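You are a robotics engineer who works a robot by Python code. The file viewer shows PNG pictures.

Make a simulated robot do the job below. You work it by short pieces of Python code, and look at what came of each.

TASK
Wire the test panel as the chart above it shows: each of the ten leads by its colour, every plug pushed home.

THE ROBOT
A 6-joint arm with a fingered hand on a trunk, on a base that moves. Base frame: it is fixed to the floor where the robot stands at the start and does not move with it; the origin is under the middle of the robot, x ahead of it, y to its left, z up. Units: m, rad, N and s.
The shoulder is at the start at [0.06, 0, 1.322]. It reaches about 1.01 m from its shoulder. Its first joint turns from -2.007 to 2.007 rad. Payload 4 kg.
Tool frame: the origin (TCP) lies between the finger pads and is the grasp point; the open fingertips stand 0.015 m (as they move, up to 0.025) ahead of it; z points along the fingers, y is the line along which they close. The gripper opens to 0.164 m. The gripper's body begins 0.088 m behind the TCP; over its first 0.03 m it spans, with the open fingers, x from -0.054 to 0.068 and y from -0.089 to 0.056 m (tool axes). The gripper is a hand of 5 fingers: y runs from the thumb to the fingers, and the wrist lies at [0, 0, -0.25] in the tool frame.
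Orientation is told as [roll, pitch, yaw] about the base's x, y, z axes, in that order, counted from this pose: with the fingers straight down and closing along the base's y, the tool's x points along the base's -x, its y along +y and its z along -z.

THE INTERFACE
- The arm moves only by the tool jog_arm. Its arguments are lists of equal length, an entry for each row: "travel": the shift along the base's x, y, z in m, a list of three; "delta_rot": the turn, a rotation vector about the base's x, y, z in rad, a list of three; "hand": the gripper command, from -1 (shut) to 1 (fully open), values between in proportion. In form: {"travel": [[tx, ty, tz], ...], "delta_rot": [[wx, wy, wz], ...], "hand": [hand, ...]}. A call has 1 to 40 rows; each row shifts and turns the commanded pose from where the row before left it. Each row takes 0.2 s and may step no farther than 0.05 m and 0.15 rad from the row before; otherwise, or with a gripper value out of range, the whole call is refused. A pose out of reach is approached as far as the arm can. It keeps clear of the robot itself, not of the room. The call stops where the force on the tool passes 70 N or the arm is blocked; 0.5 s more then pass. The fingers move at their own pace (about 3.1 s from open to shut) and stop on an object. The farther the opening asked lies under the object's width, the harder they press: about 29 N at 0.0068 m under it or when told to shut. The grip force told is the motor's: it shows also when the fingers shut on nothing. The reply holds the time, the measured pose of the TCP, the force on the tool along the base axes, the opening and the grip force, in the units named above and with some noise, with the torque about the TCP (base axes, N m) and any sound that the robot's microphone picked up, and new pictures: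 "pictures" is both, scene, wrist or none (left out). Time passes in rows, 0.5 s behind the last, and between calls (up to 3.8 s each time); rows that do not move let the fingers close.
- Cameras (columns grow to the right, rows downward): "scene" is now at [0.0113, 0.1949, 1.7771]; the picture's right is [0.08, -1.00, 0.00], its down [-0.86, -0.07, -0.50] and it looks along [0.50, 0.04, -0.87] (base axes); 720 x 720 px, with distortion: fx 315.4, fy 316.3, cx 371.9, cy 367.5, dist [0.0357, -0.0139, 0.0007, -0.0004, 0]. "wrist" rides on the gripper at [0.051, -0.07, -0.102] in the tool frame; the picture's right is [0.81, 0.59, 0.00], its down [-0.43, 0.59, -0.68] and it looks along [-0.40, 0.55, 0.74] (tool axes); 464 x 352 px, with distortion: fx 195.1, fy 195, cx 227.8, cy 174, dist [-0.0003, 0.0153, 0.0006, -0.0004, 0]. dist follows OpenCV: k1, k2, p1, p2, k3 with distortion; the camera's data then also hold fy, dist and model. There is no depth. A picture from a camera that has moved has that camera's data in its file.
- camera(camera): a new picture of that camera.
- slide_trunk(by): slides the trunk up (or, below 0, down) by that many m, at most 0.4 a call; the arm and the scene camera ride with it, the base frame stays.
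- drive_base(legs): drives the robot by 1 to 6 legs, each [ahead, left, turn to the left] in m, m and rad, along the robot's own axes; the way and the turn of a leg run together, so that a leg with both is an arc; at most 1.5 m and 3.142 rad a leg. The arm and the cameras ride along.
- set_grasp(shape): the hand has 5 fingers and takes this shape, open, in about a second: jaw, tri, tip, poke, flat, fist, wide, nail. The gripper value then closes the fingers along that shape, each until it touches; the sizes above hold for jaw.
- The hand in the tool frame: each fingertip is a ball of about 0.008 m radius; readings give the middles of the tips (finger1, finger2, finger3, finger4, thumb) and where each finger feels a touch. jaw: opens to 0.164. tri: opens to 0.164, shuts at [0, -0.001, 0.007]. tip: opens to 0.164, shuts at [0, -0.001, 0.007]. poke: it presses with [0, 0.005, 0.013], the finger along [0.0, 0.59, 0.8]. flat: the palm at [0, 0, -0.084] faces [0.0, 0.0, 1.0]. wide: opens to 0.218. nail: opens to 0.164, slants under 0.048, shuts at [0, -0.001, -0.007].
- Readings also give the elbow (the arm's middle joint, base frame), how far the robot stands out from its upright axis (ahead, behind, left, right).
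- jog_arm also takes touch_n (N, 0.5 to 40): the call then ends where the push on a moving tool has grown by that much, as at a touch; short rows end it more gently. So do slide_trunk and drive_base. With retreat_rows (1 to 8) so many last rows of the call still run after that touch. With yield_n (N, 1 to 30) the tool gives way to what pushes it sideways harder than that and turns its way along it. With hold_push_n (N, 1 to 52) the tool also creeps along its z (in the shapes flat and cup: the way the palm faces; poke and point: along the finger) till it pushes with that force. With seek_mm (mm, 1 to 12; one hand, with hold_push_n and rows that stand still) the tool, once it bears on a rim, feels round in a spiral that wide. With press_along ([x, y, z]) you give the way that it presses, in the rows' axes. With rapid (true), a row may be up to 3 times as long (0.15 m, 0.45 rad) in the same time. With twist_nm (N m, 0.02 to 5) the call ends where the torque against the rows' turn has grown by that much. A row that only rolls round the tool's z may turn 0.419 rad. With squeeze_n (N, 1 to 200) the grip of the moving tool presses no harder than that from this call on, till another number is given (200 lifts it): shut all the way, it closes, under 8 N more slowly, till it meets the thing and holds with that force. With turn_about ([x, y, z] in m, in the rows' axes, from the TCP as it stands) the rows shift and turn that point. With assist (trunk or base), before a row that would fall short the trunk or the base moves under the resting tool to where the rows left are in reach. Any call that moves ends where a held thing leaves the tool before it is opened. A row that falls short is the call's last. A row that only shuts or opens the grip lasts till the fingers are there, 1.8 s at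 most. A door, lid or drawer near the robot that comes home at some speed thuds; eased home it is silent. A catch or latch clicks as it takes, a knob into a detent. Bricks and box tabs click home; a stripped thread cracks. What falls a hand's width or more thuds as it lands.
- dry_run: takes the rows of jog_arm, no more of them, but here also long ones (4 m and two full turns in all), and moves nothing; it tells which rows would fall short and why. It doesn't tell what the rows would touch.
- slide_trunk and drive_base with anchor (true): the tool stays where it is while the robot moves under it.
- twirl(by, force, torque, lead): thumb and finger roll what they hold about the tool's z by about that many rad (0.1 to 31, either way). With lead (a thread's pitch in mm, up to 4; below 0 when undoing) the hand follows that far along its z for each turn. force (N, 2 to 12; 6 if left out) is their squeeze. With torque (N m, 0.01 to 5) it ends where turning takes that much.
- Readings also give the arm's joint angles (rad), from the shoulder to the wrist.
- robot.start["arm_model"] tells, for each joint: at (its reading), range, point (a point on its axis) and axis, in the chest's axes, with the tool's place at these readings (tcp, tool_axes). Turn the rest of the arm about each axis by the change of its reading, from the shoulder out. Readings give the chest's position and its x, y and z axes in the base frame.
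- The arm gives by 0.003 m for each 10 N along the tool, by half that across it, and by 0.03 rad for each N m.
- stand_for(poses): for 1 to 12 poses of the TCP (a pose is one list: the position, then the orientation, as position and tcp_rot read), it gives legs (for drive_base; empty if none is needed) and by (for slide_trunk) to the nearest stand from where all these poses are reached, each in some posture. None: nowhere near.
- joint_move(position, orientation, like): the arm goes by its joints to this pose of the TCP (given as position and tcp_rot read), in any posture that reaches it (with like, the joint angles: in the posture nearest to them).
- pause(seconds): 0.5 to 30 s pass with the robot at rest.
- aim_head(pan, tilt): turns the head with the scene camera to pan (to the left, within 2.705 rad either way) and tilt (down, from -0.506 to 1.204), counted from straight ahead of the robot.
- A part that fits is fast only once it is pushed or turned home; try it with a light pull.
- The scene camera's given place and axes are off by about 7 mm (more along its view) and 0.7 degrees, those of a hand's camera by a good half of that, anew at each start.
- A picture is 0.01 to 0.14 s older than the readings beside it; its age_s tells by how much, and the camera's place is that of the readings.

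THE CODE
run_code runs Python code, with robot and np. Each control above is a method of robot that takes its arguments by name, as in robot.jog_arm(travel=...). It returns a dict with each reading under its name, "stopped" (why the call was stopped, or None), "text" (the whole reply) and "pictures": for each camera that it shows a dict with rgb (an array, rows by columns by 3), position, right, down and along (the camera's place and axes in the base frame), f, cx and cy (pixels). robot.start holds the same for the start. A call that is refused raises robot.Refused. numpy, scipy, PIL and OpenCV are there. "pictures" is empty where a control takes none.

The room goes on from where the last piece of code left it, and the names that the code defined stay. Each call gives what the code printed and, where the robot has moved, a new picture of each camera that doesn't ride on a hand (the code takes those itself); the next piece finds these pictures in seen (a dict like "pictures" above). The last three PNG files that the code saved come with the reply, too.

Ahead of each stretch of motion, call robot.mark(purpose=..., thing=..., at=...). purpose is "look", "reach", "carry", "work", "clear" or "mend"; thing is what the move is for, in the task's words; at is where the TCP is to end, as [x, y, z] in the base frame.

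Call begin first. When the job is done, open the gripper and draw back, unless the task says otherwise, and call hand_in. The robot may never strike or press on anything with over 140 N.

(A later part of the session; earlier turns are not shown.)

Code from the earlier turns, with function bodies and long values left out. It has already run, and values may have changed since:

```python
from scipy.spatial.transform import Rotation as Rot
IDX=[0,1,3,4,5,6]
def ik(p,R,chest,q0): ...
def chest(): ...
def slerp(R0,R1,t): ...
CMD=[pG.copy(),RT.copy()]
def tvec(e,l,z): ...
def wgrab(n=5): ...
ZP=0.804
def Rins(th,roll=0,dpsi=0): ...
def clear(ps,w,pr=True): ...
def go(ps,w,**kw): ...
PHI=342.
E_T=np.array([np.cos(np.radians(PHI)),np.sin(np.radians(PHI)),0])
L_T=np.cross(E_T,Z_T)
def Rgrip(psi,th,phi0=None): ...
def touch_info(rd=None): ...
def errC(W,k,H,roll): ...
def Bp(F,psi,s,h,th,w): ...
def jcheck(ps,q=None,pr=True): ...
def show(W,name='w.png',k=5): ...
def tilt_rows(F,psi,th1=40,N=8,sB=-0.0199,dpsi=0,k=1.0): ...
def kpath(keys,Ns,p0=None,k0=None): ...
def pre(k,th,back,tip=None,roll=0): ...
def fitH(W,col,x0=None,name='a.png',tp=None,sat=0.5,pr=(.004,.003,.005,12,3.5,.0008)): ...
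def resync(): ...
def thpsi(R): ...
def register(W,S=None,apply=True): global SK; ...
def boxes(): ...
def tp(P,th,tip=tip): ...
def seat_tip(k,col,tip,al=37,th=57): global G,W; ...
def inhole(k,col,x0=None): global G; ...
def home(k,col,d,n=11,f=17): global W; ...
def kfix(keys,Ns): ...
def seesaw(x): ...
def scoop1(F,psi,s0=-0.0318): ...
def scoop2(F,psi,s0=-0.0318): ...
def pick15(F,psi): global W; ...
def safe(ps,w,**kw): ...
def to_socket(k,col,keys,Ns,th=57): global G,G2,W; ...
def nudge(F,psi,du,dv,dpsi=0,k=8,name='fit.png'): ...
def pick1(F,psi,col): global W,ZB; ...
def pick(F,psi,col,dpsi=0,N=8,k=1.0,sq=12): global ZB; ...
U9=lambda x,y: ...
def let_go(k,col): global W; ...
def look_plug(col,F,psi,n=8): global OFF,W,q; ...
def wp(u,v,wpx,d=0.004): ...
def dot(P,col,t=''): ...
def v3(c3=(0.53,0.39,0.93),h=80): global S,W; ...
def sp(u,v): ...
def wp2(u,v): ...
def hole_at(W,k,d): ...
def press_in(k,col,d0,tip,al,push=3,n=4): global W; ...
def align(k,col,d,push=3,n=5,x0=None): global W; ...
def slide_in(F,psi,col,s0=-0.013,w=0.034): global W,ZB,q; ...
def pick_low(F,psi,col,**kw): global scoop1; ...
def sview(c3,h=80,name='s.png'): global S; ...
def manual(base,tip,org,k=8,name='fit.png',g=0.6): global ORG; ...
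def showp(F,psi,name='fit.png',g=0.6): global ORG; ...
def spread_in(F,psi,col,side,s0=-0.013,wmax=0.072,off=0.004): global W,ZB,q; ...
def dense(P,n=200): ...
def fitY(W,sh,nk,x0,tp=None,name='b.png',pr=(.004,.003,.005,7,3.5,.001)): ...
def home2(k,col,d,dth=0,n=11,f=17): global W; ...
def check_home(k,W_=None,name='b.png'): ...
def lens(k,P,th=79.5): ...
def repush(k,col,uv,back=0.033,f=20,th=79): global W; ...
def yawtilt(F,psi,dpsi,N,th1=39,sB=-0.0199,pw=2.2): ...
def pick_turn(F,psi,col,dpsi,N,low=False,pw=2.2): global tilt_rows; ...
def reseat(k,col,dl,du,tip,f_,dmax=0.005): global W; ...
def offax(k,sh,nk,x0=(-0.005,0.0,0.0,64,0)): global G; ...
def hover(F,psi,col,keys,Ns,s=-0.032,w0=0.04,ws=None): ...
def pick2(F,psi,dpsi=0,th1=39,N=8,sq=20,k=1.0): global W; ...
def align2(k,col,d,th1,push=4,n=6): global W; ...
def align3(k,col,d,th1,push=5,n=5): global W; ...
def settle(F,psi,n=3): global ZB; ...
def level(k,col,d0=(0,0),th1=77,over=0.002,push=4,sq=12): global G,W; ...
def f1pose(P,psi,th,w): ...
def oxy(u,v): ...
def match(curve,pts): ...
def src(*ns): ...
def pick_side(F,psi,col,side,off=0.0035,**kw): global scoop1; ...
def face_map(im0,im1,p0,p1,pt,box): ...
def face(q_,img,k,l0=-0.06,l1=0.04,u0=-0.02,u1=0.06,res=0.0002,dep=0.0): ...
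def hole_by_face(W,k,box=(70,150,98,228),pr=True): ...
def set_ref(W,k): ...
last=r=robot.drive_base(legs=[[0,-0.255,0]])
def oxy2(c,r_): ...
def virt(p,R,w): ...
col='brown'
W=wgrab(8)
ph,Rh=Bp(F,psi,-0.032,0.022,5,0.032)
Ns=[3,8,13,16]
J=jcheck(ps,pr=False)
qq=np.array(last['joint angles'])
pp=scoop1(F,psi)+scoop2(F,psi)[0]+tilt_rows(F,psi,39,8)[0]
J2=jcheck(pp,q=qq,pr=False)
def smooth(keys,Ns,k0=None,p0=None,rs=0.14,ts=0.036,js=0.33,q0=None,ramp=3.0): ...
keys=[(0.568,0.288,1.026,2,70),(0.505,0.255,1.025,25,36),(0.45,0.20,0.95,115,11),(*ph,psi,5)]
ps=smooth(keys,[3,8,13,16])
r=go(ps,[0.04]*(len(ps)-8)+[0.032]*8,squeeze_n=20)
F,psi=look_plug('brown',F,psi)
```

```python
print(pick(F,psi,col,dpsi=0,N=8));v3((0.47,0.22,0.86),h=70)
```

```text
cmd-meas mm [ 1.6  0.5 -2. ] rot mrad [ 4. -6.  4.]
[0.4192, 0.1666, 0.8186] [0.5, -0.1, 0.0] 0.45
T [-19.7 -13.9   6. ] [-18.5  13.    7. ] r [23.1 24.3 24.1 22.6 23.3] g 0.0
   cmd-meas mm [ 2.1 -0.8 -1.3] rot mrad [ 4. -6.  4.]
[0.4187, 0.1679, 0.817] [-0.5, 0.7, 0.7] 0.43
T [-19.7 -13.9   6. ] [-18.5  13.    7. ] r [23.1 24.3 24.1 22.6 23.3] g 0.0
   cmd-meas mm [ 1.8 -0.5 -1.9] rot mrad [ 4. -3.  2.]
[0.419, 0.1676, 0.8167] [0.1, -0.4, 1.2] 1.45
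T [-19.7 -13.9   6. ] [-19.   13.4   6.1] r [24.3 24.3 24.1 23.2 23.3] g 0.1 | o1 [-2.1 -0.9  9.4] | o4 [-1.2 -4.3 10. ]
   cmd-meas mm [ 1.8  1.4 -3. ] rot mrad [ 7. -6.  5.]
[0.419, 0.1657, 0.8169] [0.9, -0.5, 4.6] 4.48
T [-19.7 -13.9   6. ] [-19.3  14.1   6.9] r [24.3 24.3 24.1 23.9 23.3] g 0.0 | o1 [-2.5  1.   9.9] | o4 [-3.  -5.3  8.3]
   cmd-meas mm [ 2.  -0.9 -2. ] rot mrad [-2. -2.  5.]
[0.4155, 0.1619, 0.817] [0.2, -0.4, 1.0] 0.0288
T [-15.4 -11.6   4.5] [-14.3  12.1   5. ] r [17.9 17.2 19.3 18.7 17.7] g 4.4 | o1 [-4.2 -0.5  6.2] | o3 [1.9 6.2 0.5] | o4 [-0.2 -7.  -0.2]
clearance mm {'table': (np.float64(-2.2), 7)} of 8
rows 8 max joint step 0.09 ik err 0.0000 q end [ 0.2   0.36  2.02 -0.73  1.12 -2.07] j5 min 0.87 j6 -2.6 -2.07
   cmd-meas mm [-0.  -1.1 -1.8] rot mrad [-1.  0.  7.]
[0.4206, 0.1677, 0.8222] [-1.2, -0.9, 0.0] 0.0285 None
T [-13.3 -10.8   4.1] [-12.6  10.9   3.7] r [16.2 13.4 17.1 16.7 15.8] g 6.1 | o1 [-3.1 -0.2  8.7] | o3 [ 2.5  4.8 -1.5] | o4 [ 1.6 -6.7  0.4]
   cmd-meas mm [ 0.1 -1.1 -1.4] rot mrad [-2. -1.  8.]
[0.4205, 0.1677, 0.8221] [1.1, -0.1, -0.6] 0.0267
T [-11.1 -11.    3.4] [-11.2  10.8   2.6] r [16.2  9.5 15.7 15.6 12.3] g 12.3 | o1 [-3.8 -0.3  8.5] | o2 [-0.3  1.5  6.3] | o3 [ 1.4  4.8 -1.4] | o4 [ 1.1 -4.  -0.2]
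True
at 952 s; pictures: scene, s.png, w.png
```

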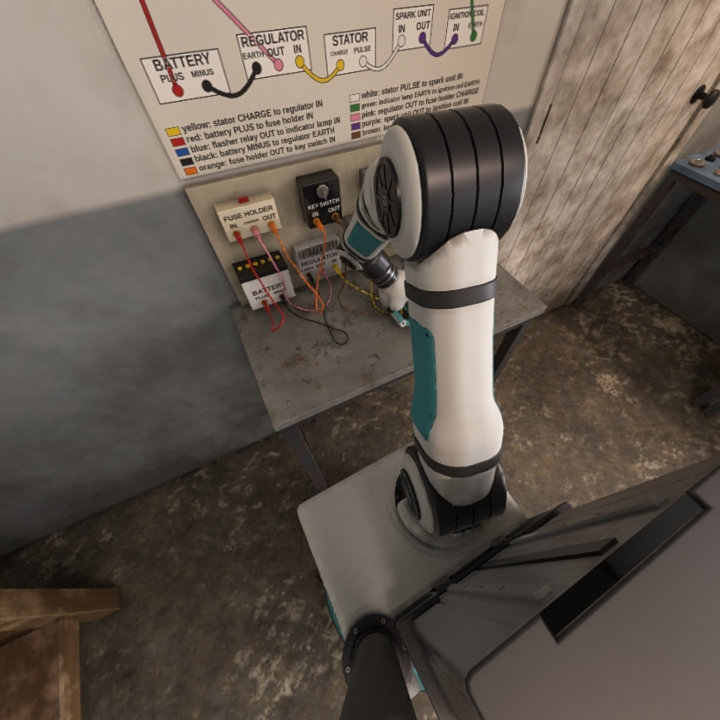

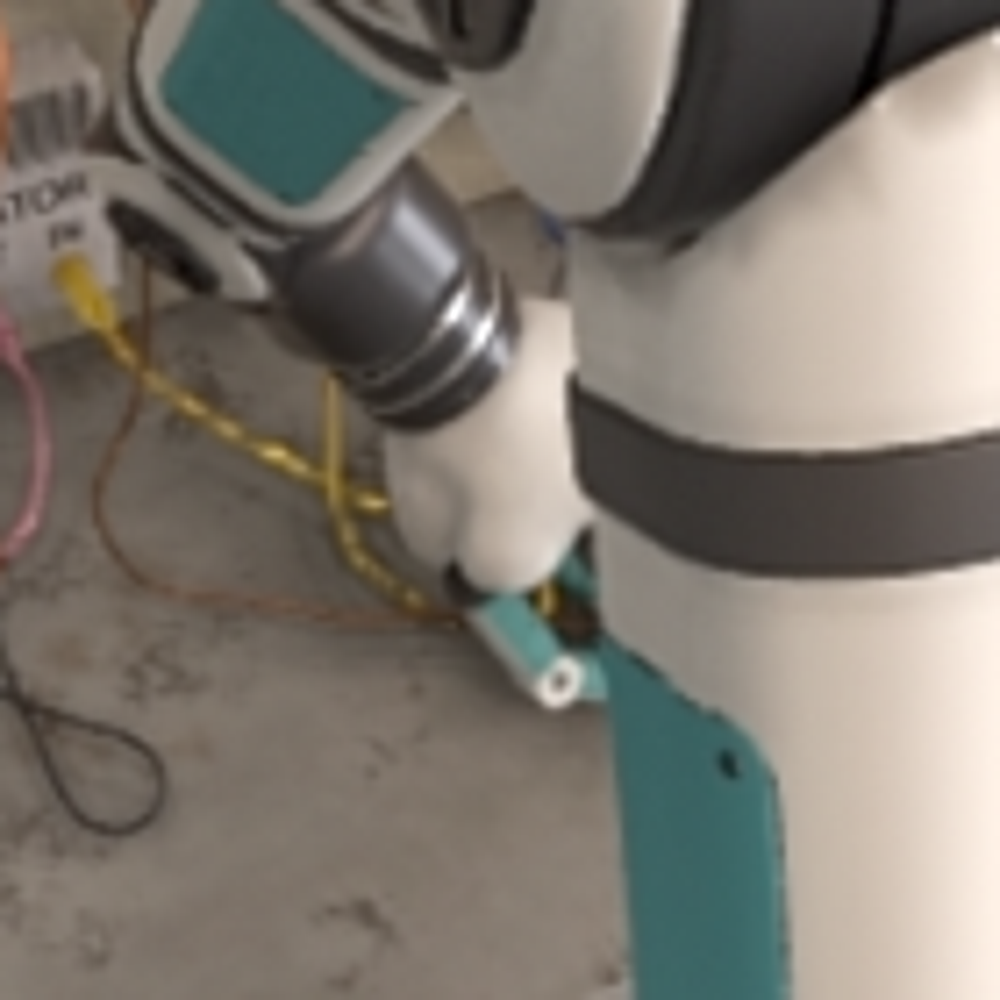

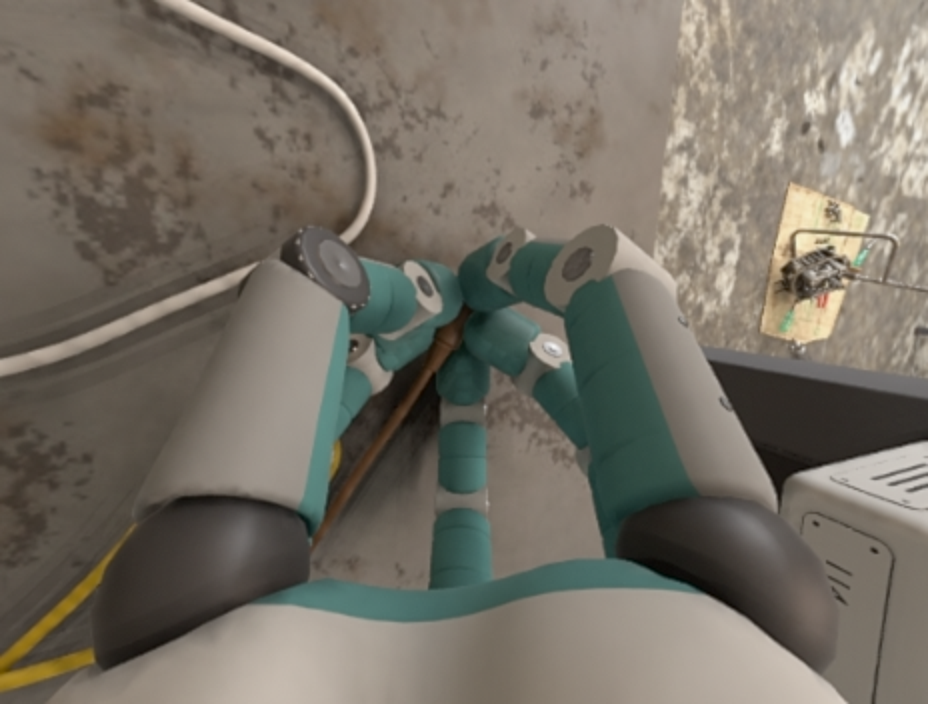

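```python
resync();k0=thpsi(CMD[1]);k0=(k0[0]%360,k0[1]);print(k0)
keys=[(0.408,0.172,0.875,236,26),(0.425,0.185,0.94,190,11),(0.45,0.19,0.965,110,9),(0.495,0.19,1.0,18,27)]
ps=smooth(keys,[5,8,10,13],k0=k0);print(len(ps),safe(ps,0.012));print(np.array([np.r_[x[0],thpsi(x[1])] for x in ps]).round(3)[::3]);J=jcheck(ps,pr=False);print(J[:,4].max(),J[:,1].min())
```

```text
(np.float64(241.05859916949123), np.float64(39.19350558946011))
clearance mm {'table': (np.float64(12.6), 0)} of 32
rows 32 max joint step 0.13 ik err 0.0000 q end [ 0.6  -0.02  1.93  0.45  0.99  0.76] j5 min 0.99 j6 -2.29 0.76
32 True
[[   0.417    0.168    0.833 -119.271   36.575]
 [   0.408    0.175    0.899 -131.483   20.394]
 [   0.417    0.182    0.929 -154.146   13.512]
 [   0.428    0.186    0.944 -177.646    9.999]
 [   0.435    0.189    0.952  158.698    7.782]
 [   0.442    0.19     0.958  134.944    7.343]
 [   0.45     0.19     0.965  111.236    8.87 ]
 [   0.459    0.19     0.972   87.694   12.094]
 [   0.47     0.19     0.981   64.321   16.381]
 [   0.482    0.19     0.99    41.09    21.385]
 [   0.494    0.19     0.999   20.557   26.339]]
1.3648970568816388 -0.02344864328421313
at 952 s; pictures: none, as the robot has not moved
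```

```python
robot.mark(purpose='carry',thing='brown plug',at=ps[-1][0].tolist())
r=go(ps,0.0);print(r['position'],r['contact_force'],r['stopped']);touch_info();v3((0.52,0.24,0.92),h=70)
```

```text
cmd-meas mm [ 0.8  0.4 -2.1] rot mrad [-4.  3. -0.]
[0.4942, 0.1896, 1.0021] [0.2, 0.0, -0.3] None
T [-11.1 -11.    3.4] [-9.5 11.1  3.1] r [16.2  9.5 15.7 14.6 12.3] g 12.0 | o1 [-3.7 -1.   8.1] | o2 [-0.7  2.5  5.1] | o3 [ 2.5  4.7 -1.5] | o4 [-0.2 -4.7 -0.6]
at 958 s; pictures: scene, s.png, w.png
```

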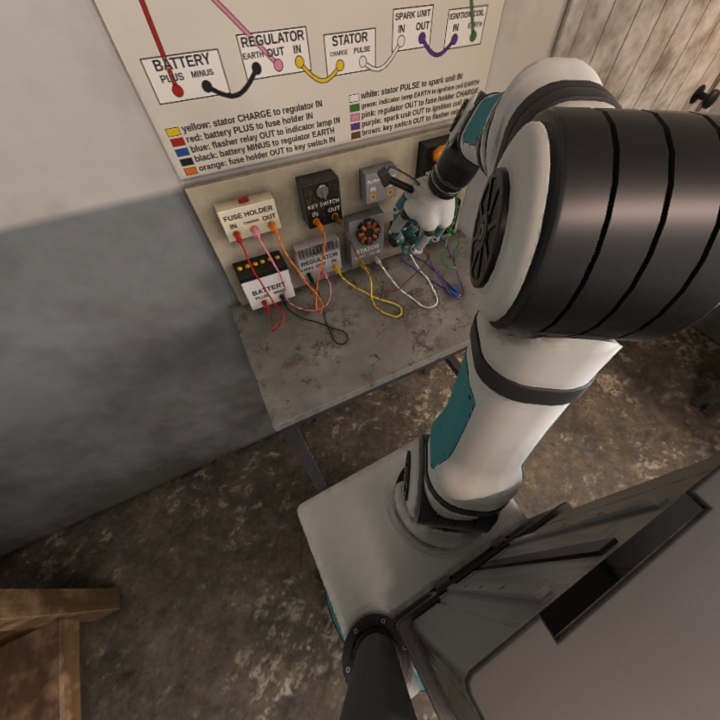

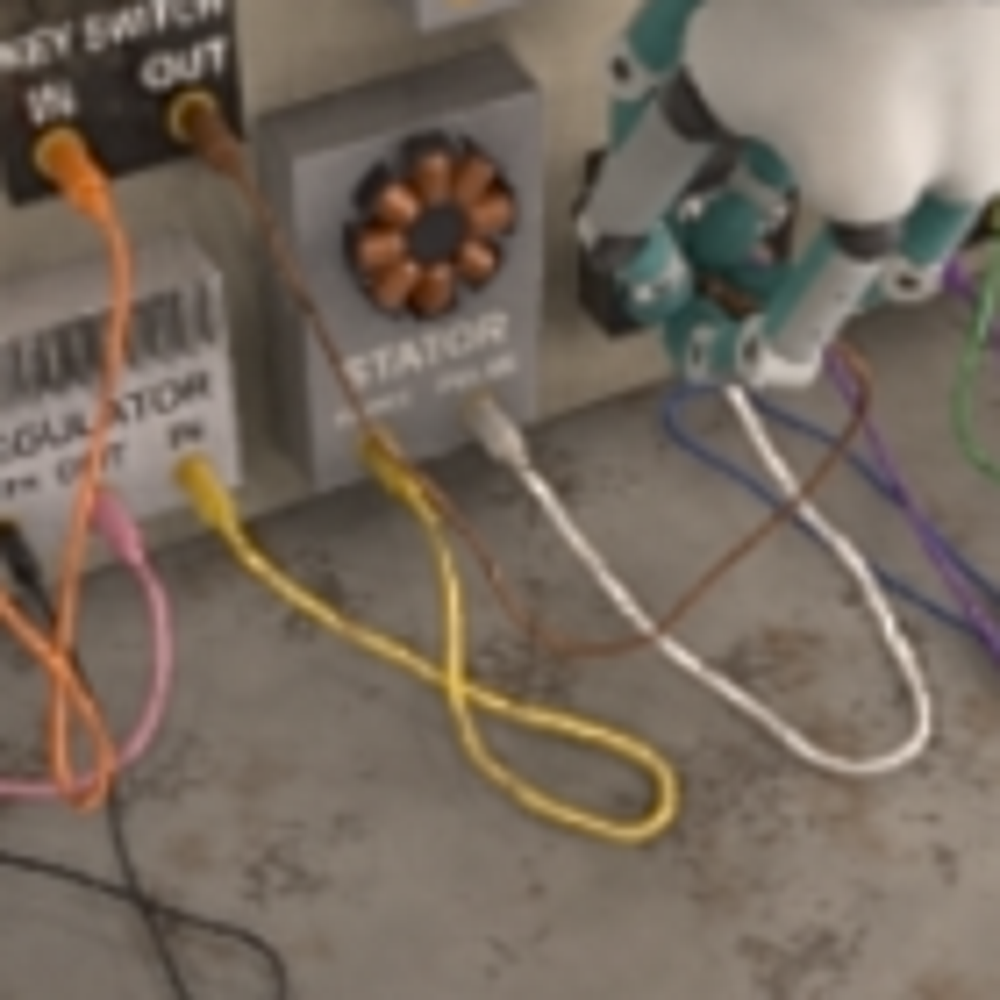

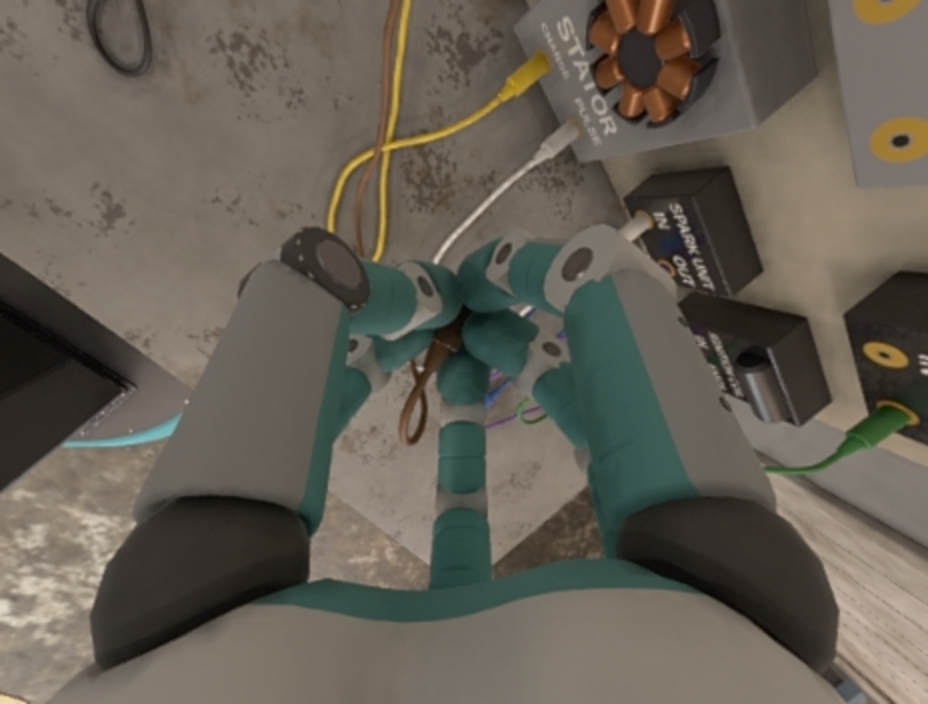

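```python
resync();k='flIN';print(to_socket(k,'brown',[],[8]))
```

```text
clearance mm {} of 8
rows 8 max joint step 0.18 ik err 0.0000 q end [0.52 0.01 2.09 1.33 0.42 0.28] j5 min 0.42 j6 0.28 0.77
   cmd-meas mm [-0.1 -1.6  1.8] rot mrad [-1.  3. -3.]
[0.6025, 0.1878, 1.0075] [0.3, 0.1, -0.1] None
T [-11.1 -11.    3.4] [-9.5 11.1  3.1] r [16.2  9.5 15.7 14.6 11.4] g 12.5 | o1 [-3.2 -1.   8.3] | o2 [-2.1  3.5  4.8] | o3 [ 2.2  5.3 -2.7] | o4 [-0.2 -5.2 -0.7]
ring [-0.7  2.7] [0.12 0.13] 63 hole [-0.3  2.8] 33
refine ['flIN'] [ 0.2 -1.7 -0.5  0.4  0.1 -0. ] max res 0.3
shoulder [-8.4  0.6 -0.5] alpha 39.7 yaw 0.7 D 12.0 tip [21.6  1.1 24.4] sd [1.1 0.8 1.3] a 16.5 [ 0.6 -0.1  0.6 -1.2  0. ] dil 0.52
shoulder [-5.9 -1.2  3. ] alpha 33.9 yaw 1.1 D 11.8 tip [26.5 -0.4 24.8] sd up 2.1 lat 2.0 a_pair 28.5 below 3.0 6 [ 0.2 -1.7 -3.2 -0.5]
True
at 961 s; pictures: scene, a.png, w.png
```

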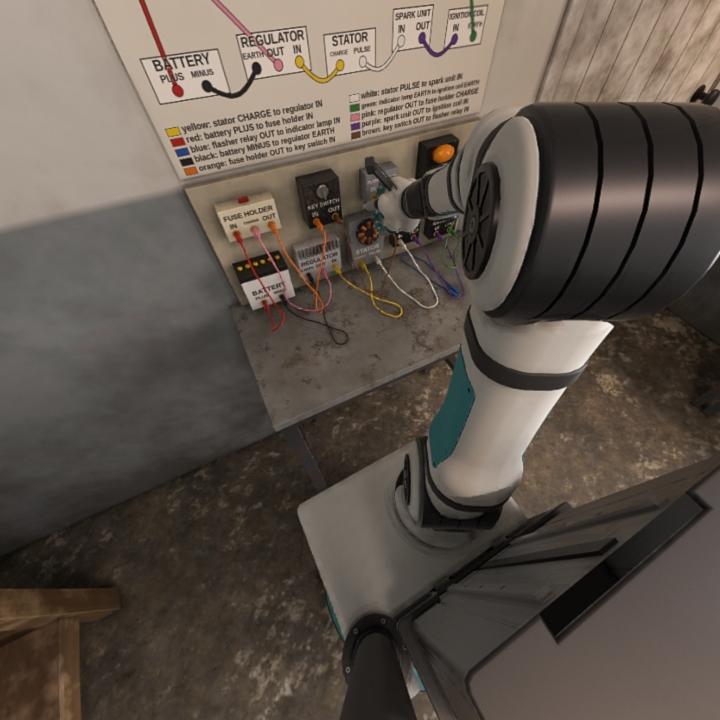

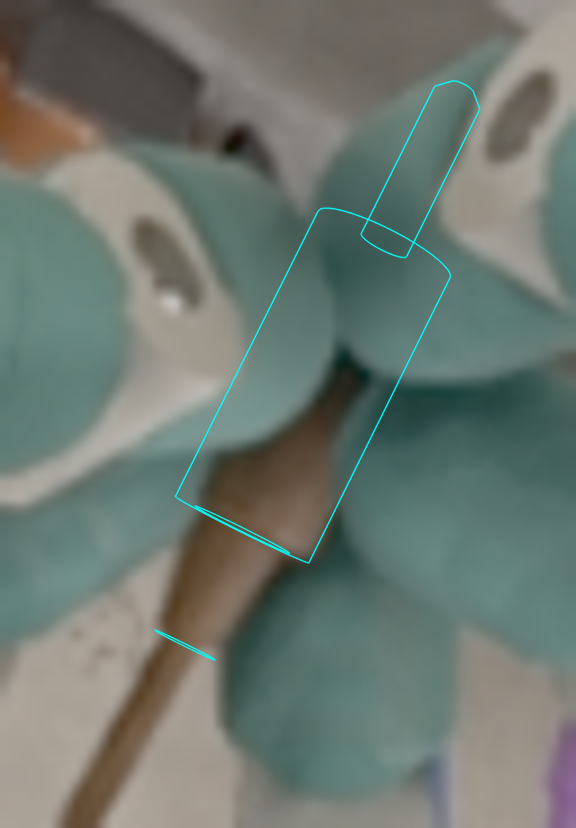

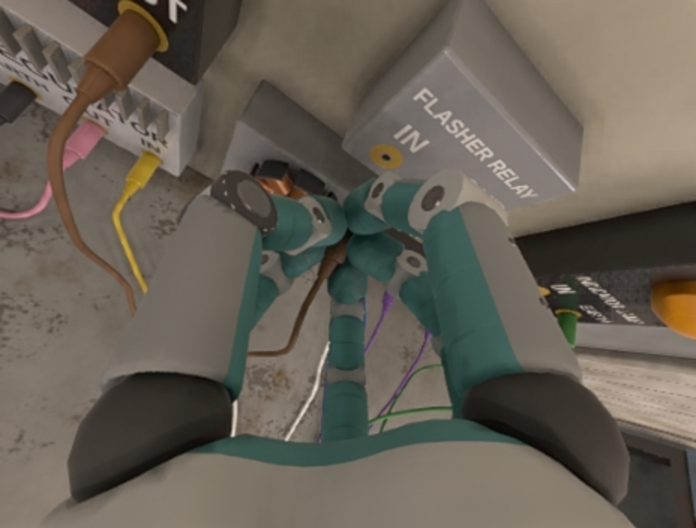

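```python
set_ref(W,k);tip=tvec(.0225,.001,.0244);print(seat_tip(k,col,tip,al=40,th=57))
W=wgrab(8);B=hole_by_face(W,k,box=(92,245,110,215));G=fitH(W,col,[-0.006,0.001,0.0,41,0]);errC(W,k,G,0)
```

```text
clearance mm {'flIN': (np.float64(4.0), 6)} of 7
rows 7 max joint step 0.03 ik err 0.0000 q end [0.5  0.06 2.03 1.3  0.41 0.33] j5 min 0.41 j6 0.3 0.33
   cmd-meas mm [-0.  -0.3  3.9] rot mrad [-2.  4. -2.]
[0.618, 0.1841, 1.0094] [-1.1, 0.5, 0.4] stopped in row 6: 
T [-11.3 -10.9   1.8] [-9.5 11.1  3.1] r [15.4  9.5 15.7 14.6 11.4] g 12.0 | o1 [-2.4 -1.4  7.8] | o2 [-0.5  4.5  5.3] | o3 [ 2.5  5.8 -1.4] | o4 [ 0.1 -4.9 -1.1] | o5 [-4.7 -3.5  1.9]
ring [1.4 0.9] [0.26 0.18] 28 hole [-0.6 -1.1] 12
refine ['flIN'] [-0.9 -0.6 -0.1  0.2 -0.2 -0.1] max res 0.3
tip: in -0.4 up -1.0 left -0.1 | if on the face: up -1.5 left -0.4 | if at hole height: in -1.1 left 0.3 | B back 36.8 up -16.1 left -1.1 | plug pitch 16.9 yaw 0.1
True
match 0.75 [ 2 -3] [ 0.9 -0. ]
refine ['flIN'] [-0.6 -0.   0.  -0.  -0.2 -0. ] max res 0.1
shoulder [-8.2  0.7 -0.4] alpha 40.1 yaw 0.3 D 11.9 tip [21.7  1.  24.7] sd [1.1 0.9 1.3] a 17.1 [ 0.2  0.2  0.5 -1.2  0.1] dil 0.54
tip: in -1.0 up -1.9 left -0.7 | if on the face: up -3.2 left -1.3 | if at hole height: in -2.4 left 0.2 | B back 37.2 up -16.2 left -1.6 | plug pitch 16.8 yaw 0.4
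at 962 s; pictures: scene, b.png, a.png
```

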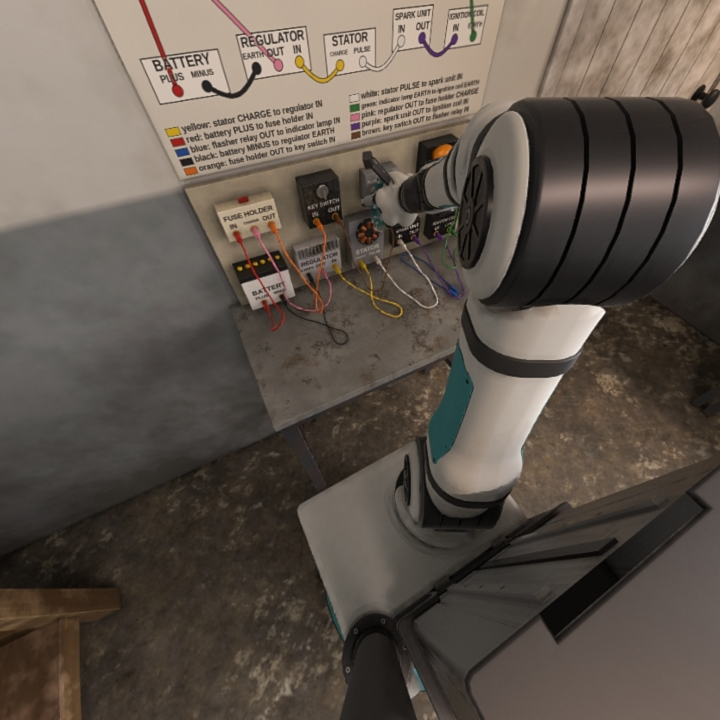

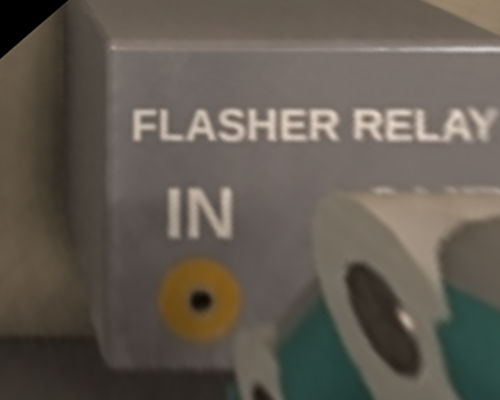

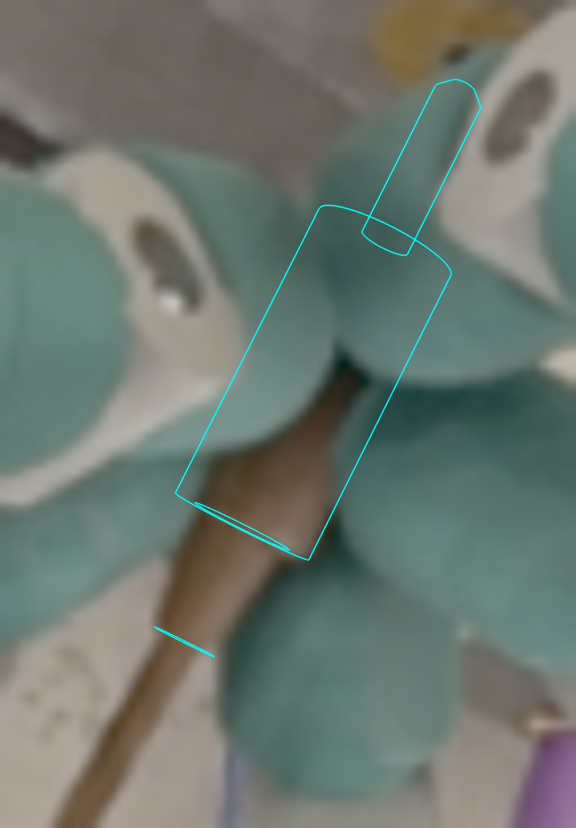

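```python
tip=G['tip'];reseat(k,col,0.0009,0.0028,tip,G['f'],dmax=0.006)
W=wgrab(8);B=hole_by_face(W,k,box=(92,245,110,195));G=fitH(W,col,[-0.006,0.001,0.0,41,0]);errC(W,k,G,0)
```

```text
cmd-meas mm [-0.  -0.1  4. ] rot mrad [-2.  4. -2.]
[0.6201, 0.1847, 1.0121] [-1.9, -1.3, 1.2] stopped in row 7: 
T [-11.3 -10.9   1.8] [-11.3  11.    2.9] r [14.6  9.5 15.7 15.8 11.1] g 12.3 | o1 [-2.6 -0.8  8.7] | o2 [-0.5  4.2  5.9] | o3 [ 2.9  5.4 -0.9] | o4 [ 1.4 -5.4 -0.1] | o5 [-3.4 -3.2  2.2]
ring [2.2 1.9] [0.27 0.21] 20 hole [2.4 2.9] 12
refine ['flIN'] [-1.5 -1.2 -0.1  0.3 -0.3 -0.1] max res 0.4
tip: in 1.4 up 0.9 left 1.0 | if on the face: up 2.8 left 1.9 | if at hole height: in 2.1 left 0.6 | B back 35.4 up -14.1 left 0.1 | plug pitch 16.8 yaw 0.3
match 0.74 [ 8 -1] [1.9 1.1]
refine ['flIN'] [-1.3 -0.7 -0.1  0.2 -0.3 -0.1] max res 0.3
shoulder [-8.5  0.7 -0.4] alpha 40.3 yaw 0.4 D 11.9 tip [21.2  1.  24.8] sd [1.2 0.9 1.5] a 17.4 [ 0.2  0.3  0.3 -0.8 -0.1] dil 0.60
tip: in 0.9 up 0.4 left 0.6 | if on the face: up 1.7 left 1.2 | if at hole height: in 1.2 left 0.4 | B back 35.7 up -14.1 left -0.3 | plug pitch 16.6 yaw 0.4
at 964 s; pictures: scene, a.png
```

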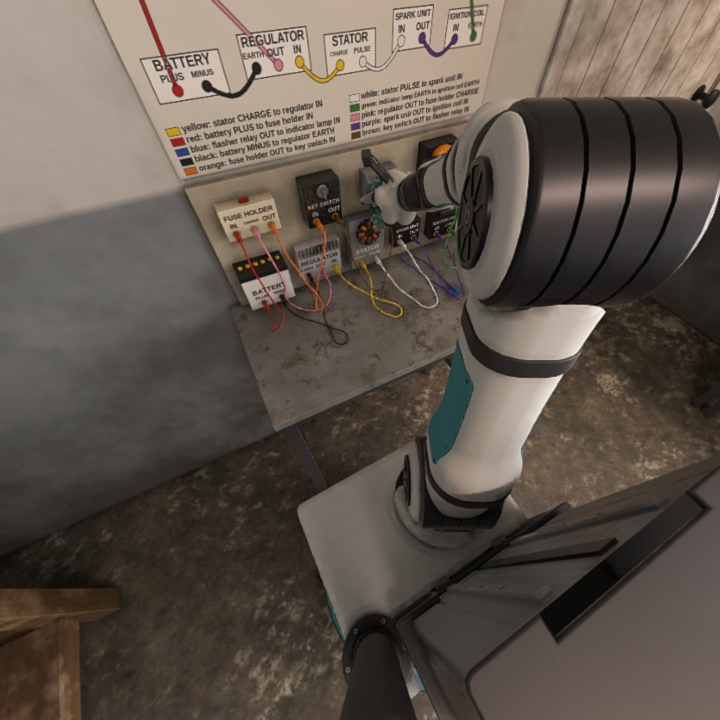

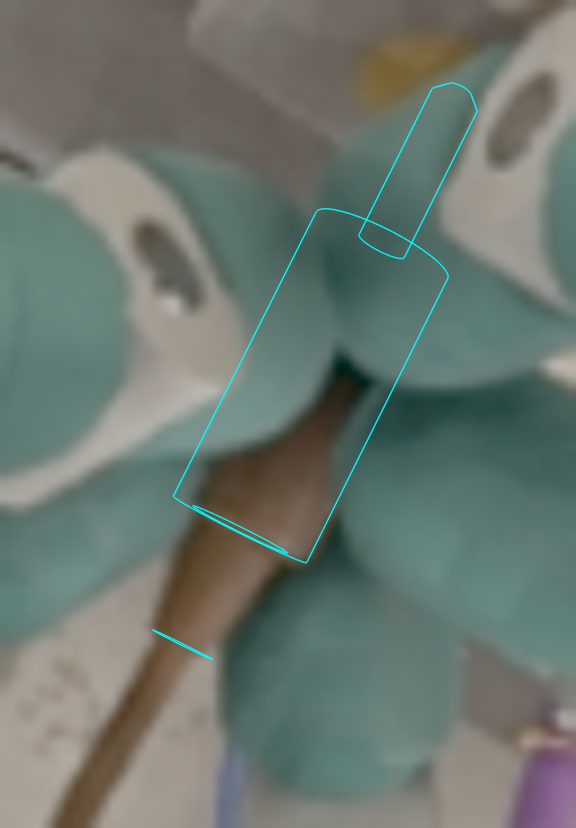

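```python
print(level(k,col,(-0.0003,0),over=0.005,th1=77,sq=10));B=hole_by_face(W,k,box=(92,245,110,195))
```

```text
shift [-0.  -0.4  7.1]
   cmd-meas mm [0. 0. 0.] rot mrad [-4. -2.  2.]
[0.6214, 0.1851, 1.0187] [-4.3, 0.2, -0.9] None 0.026
T [-10.3  -9.1   1.4] [-10.6   9.8   2. ] r [12.6  9.5 13.7 14.5 12.1] g 10.0 | o3 [ 3.   4.5 -0.4] | o4 [ 3.7 -2.8 -0.5]
ring [1.4 1.8] [0.78 0.21] 11 hole [1.1 5.1] 5
refine ['flIN'] [-0.5 -0.7 -0.1  0.2 -0.2 -0. ] max res 0.8
tip: in -0.1 up 17.6 left -0.4 | if on the face: up 17.6 left -0.4 | if at hole height: in 25.7 left -11.8 | B back 30.2 up -6.8 left -0.8 | plug pitch 34.2 yaw 0.2
True
match 0.84 [ 8 -1] [1.8 0.9]
refine ['flIN'] [-1.3 -0.6 -0.1  0.2 -0.3 -0.1] max res 0.3
at 966 s; pictures: scene, a.png
```

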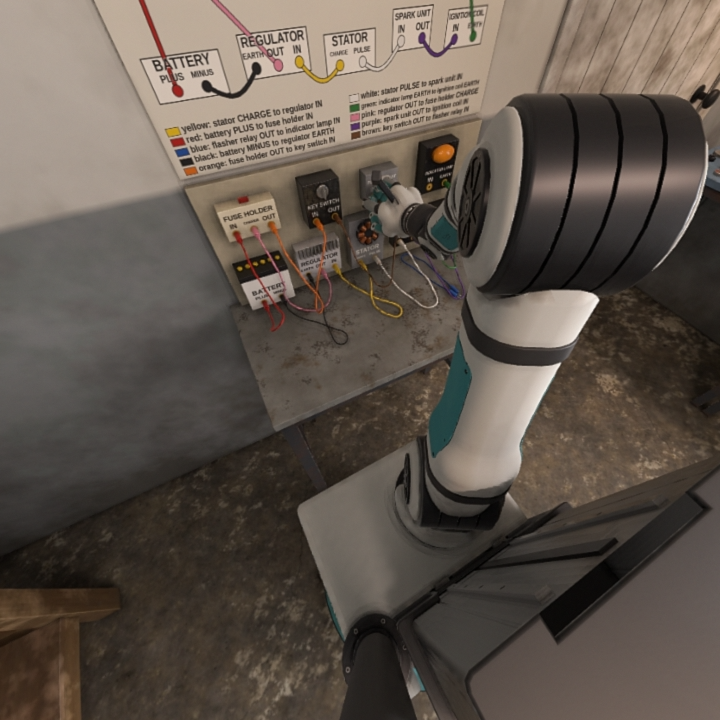

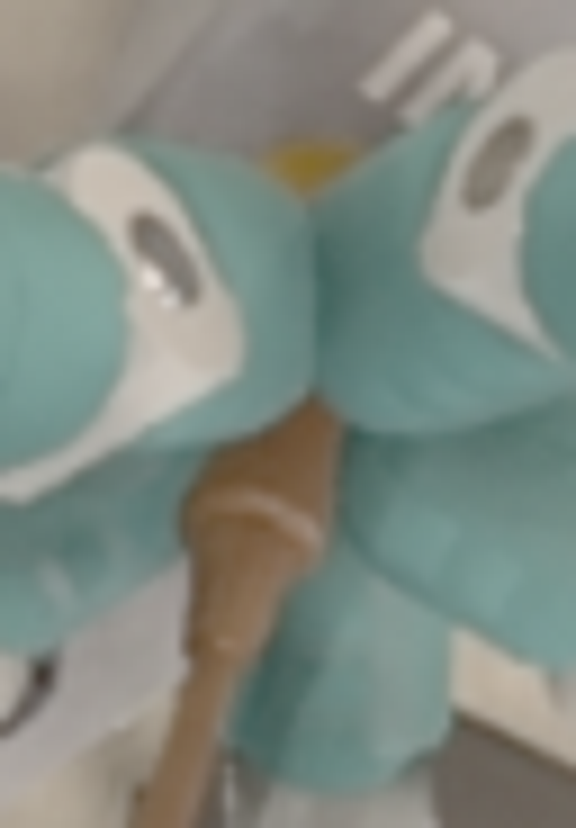

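```python
d=offax(k,U9(253,533),U9(218,655),x0=(-0.005,0,0,68,0));print(d*1e3)
```

```text
shoulder [-6.8  0.9 -3. ] alpha 75.7 yaw -2.1 D 10.8 tip [ 2.8 -0.5 34.8] a 19.4 [ 0.   0.  -0.  -0.6  0.  -1.2  0.7  1.  -0.7  0.3 -0.1]
shoulder back 34.0 up -2.7 left 0.3
tip: in 4.9 up -1.9 left -1.1 | if on the face: up 2.1 left 1.1 | if at hole height: in 2.6 left -0.1 | B back 30.3 up -7.3 left -0.2 | plug pitch 1.3 yaw -2.1
[-0.0075 -0.2866  2.7124]
at 966 s; pictures: b.png
```

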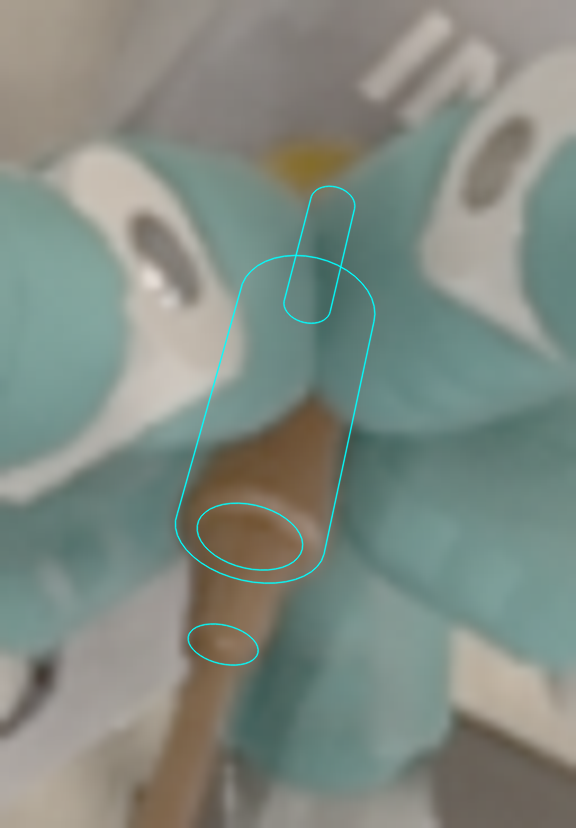

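```python
print(home2(k,col,np.array([0,-0.0003,0.0013]),dth=2,n=13,f=20))
```

```text
theta 76.5 78.5
   cmd-meas mm [0. 0. 0.] rot mrad [1. 2. 3.]
[0.6336, 0.1852, 1.0206] [-18.6, 0.5, -0.2] None HEARD snap
T [-9.5 -8.3  1.8] [-7.8  8.7  1.1] r [10.3  8.5 12.6 11.7 11.1] g 16.5 | o2 [-0.7  3.3  1.5] | o3 [ 3.9  3.5 -1.1] | o4 [ 1.5 -1.1  0.7] | o5 [-1.  -4.2  0.4]
True
at 969 s; pictures: scene
```

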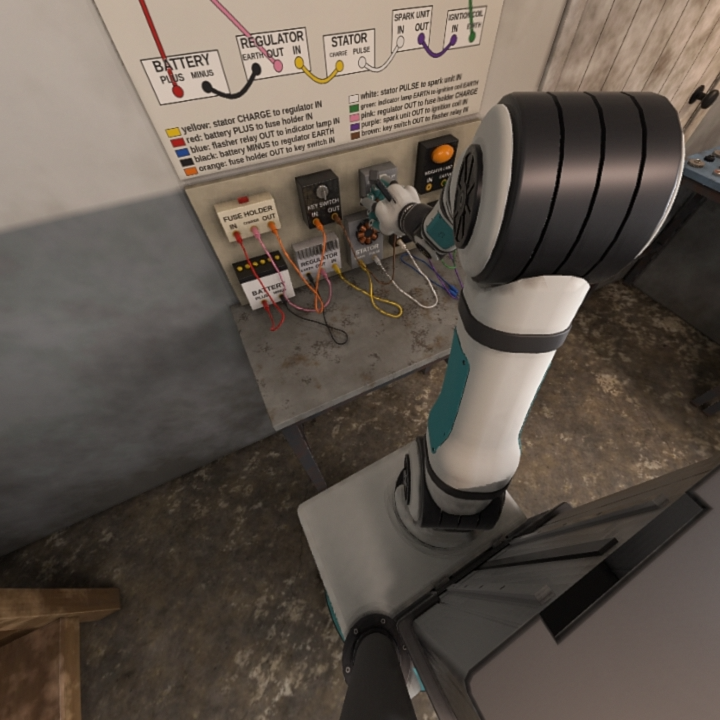

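```python
let_go(k,col);touch_info();v3((0.53,0.13,0.88),h=70);print(CMD[0],thpsi(CMD[1]),last['joint angles']);check_home(k)
```

```text
cmd-meas mm [-3.9  0.3 -0. ] rot mrad [-6. 10.  0.]
[0.6121, 0.1856, 1.0247] [0.5, 0.8, -0.2]
T [-21.3 -15.1   5.3] [-20.9  15.    5.1] r [23.4 22.4 26.1 25.7 24.5] g 0.1
[0.611  0.1852 1.0244] (np.float64(-1.558227064136394), np.float64(75.84531698092646)) [0.565, 0.052, 0.0, 2.218, 2.199, 0.661, -0.565]
at 970 s; pictures: scene, s.png, w.png, b.png
```

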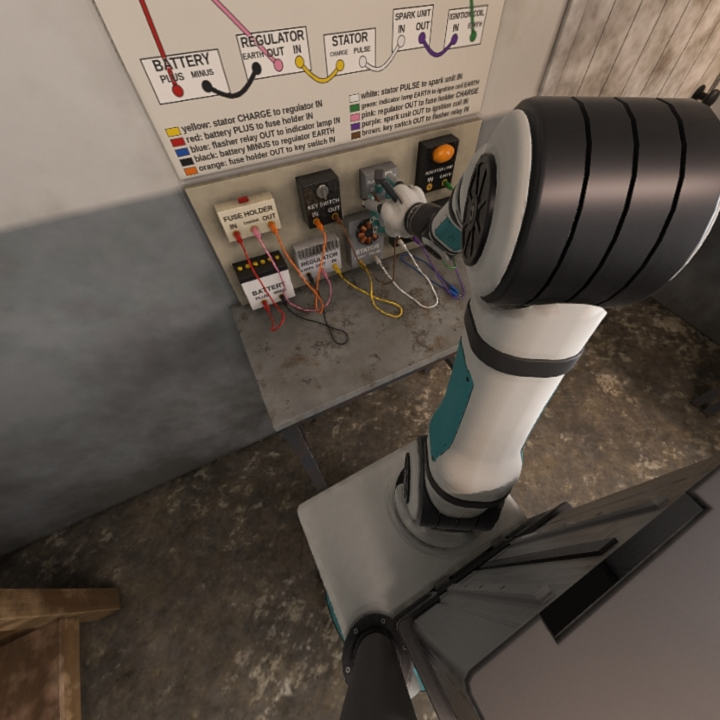

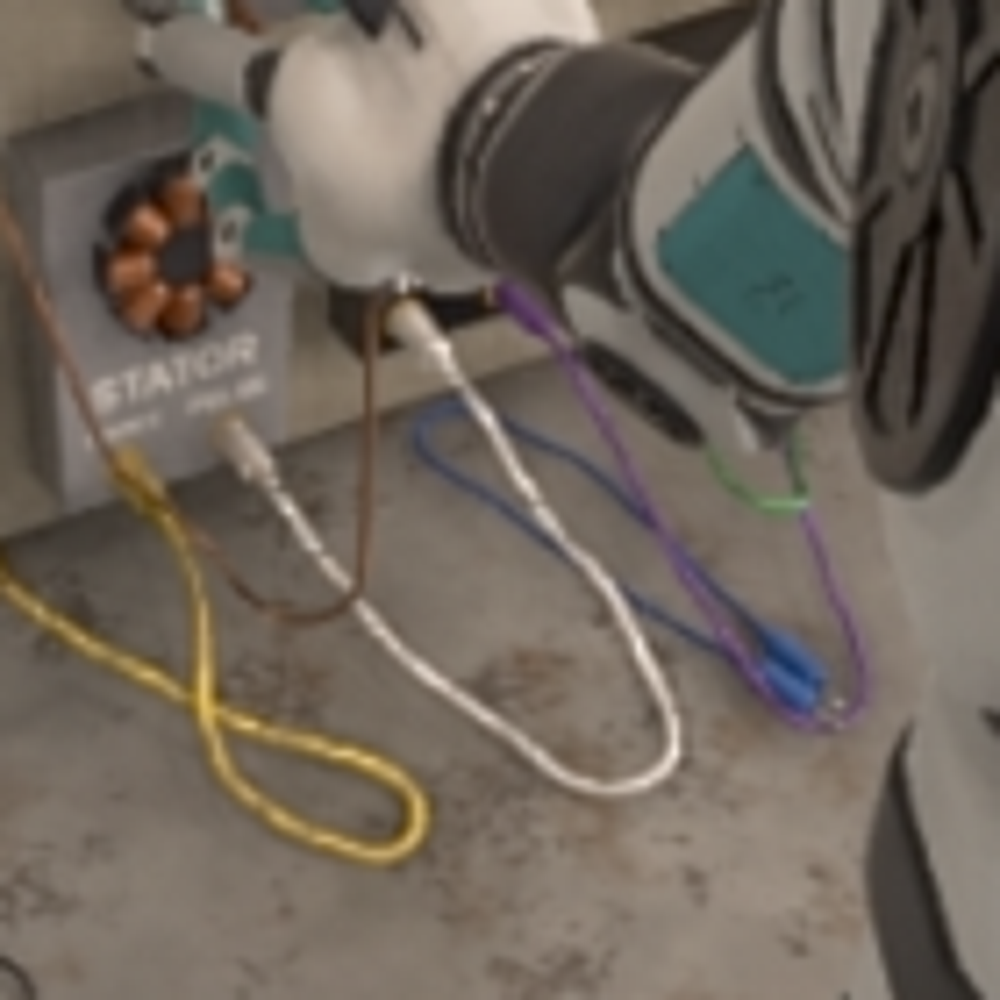

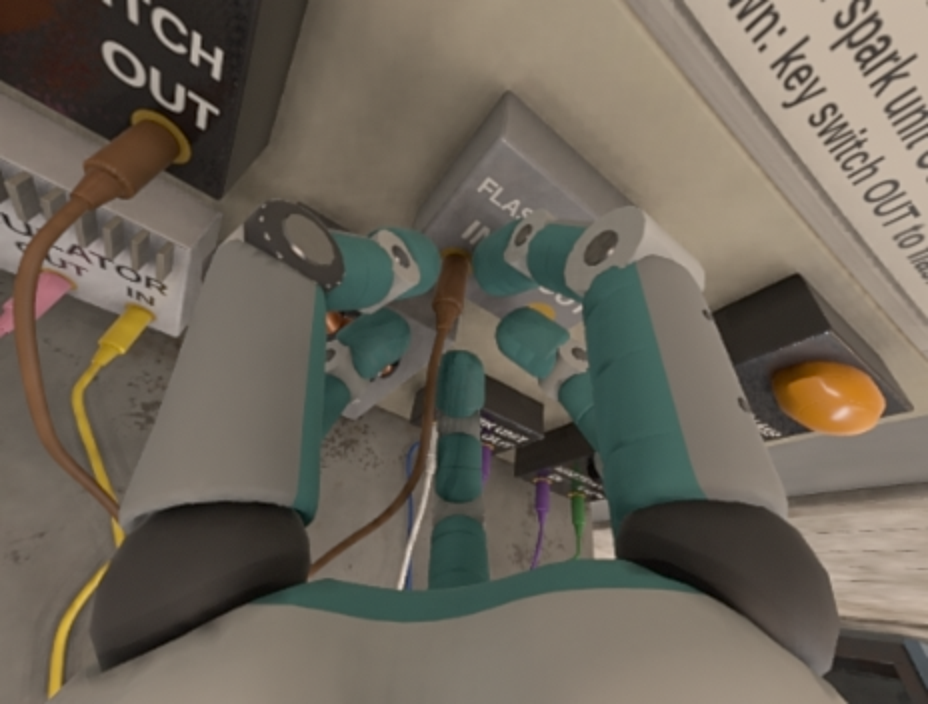

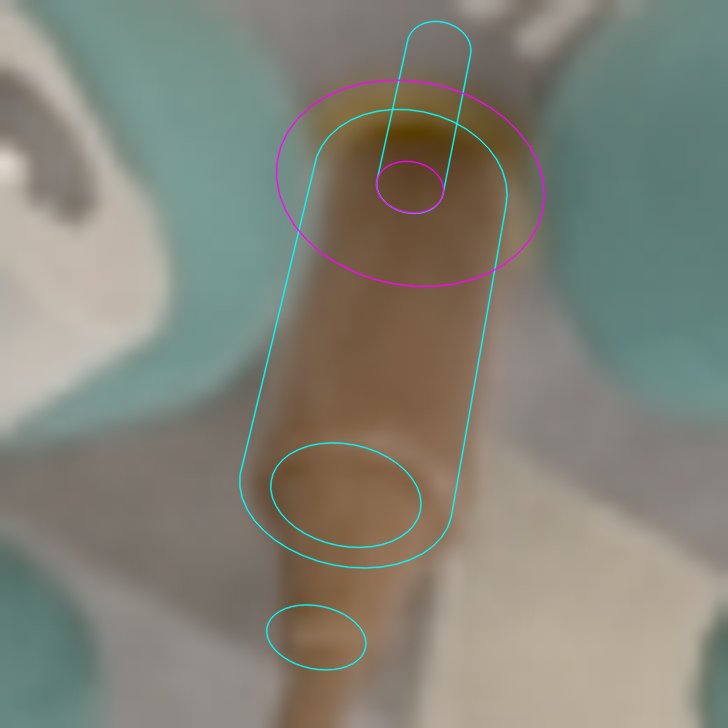

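```python
print(PHI,E_T,L_T)
def trial(ps,dz,q0,ch=None):
    c=(chest() if ch is None else np.array(ch))+[0,0,dz];q_=np.array(q0,float);out=[]
    for p,R in ps:
        q_,e=ik(p,R,c,q_);out.append(np.r_[q_[IDX],e])
    return np.array(out)
for dz in(0,0.12,0.18,0.24):
    print('dz',dz)
    for Ft,pt in(((0.365,0.02),180),((0.41,0.16),140),((0.41,0.16),120)):
        Ft=np.r_[Ft,ZP];pp=scoop1(Ft,pt)+tilt_rows(Ft,pt,39,8)[0];J=trial(pp,dz,[0.8,0.3,0,1.9,0,0.9,1.96-np.radians(pt+45)]);print('  pick',Ft[:2],pt,J[5].round(2),J[-1].round(3))
    for k_ in('lampIN','flOUT'):
        pe=pre(k_,57,0.015)[0];pp=[(pe+[0.03*t,0,0.012*t],Rins(57+22*t)) for t in np.linspace(0,1,6)];J=trial(pp,dz,[0.6,0.2,0,2.0,1.6,0.6,0]);print('  ',k_,J[0].round(2),J[-1].round(3))
```

```text
342.0 [ 0.9511 -0.309   0.    ] [-0.309  -0.9511  0.    ]
dz 0
  pick [0.365 0.02 ] 180 [ 0.8   0.4   1.8  -0.08  1.01 -2.02  0.  ] [ 0.654  0.636  1.566 -0.404  1.414 -1.768  0.036]
  pick [0.41 0.16] 140 [ 0.58  0.29  1.96  0.01  0.98 -1.14  0.  ] [ 0.603  0.566  1.687  0.061  1.414 -1.181  0.055]
  pick [0.41 0.16] 120 [ 0.6   0.28  1.97  0.04  0.97 -0.84  0.  ] [ 0.696  0.56   1.697  0.224  1.414 -0.986  0.044]
   lampIN [0.81 0.28 1.8  1.26 0.67 0.21 0.  ] [ 0.813  0.368  1.884  1.964  0.852 -0.438  0.   ]
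   flOUT [0.62 0.07 2.02 1.31 0.5  0.26 0.  ] [ 0.624  0.171  2.115  2.183  0.741 -0.578  0.   ]
dz 0.12
  pick [0.365 0.02 ] 180 [ 0.8   0.61  1.83 -0.1   0.77 -1.99  0.  ] [ 0.649  0.918  1.407 -0.398  1.403 -1.718  0.   ]
  pick [0.41 0.16] 140 [ 0.58  0.52  1.99  0.01  0.72 -1.15  0.  ] [ 0.604  0.86   1.516  0.059  1.414 -1.189  0.01 ]
  pick [0.41 0.16] 120 [ 0.6   0.51  2.01  0.06  0.7  -0.86  0.  ] [ 0.7    0.857  1.526  0.217  1.412 -1.016  0.   ]
   lampIN [ 0.81  0.45  1.89  1.61  0.63 -0.23  0.  ] [ 0.814  0.59   1.909  2.136  0.967 -0.717  0.   ]
   flOUT [ 0.62  0.26  2.12  1.85  0.51 -0.36  0.  ] [ 0.625  0.421  2.155  2.383  0.933 -0.874  0.   ]
dz 0.18
  pick [0.365 0.02 ] 180 [ 0.8   0.73  1.81 -0.11  0.66 -1.97  0.  ] [ 0.649  1.035  1.364 -0.404  1.334 -1.688  0.   ]
  pick [0.41 0.16] 140 [ 0.58  0.65  1.97  0.02  0.6  -1.15  0.  ] [ 0.604  1.005  1.428  0.058  1.387 -1.193  0.   ]
  pick [0.41 0.16] 120 [ 0.6   0.65  1.99  0.07  0.59 -0.87  0.  ] [ 0.7    0.977  1.485  0.221  1.334 -1.034  0.   ]
   lampIN [ 0.81  0.57  1.9   1.77  0.65 -0.43  0.  ] [ 0.814  0.722  1.884  2.193  1.027 -0.823  0.   ]
   flOUT [ 0.62  0.39  2.14  2.08  0.56 -0.62  0.  ] [ 0.625  0.572  2.135  2.44   1.03  -0.978  0.   ]
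dz 0.24
  pick [0.365 0.02 ] 180 [ 0.8   0.87  1.77 -0.12  0.57 -1.95  0.  ] [ 0.649  1.165  1.292 -0.41   1.281 -1.665  0.   ]
  pick [0.41 0.16] 140 [ 0.58  0.8   1.93  0.02  0.5  -1.15  0.  ] [ 0.605  1.135  1.358  0.059  1.327 -1.197  0.   ]
  pick [0.41 0.16] 120 [ 0.6   0.8   1.94  0.08  0.49 -0.88  0.  ] [ 0.7    1.109  1.417  0.224  1.273 -1.048  0.   ]
   lampIN [ 0.81  0.69  1.88  1.91  0.67 -0.61  0.  ] [ 0.814  0.864  1.834  2.234  1.082 -0.907  0.   ]
   flOUT [ 0.62  0.54  2.13  2.24  0.64 -0.81  0.  ] [ 0.625  0.731  2.089  2.479  1.118 -1.059  0.   ]
at 970 s; pictures: none, as the robot has not moved
```

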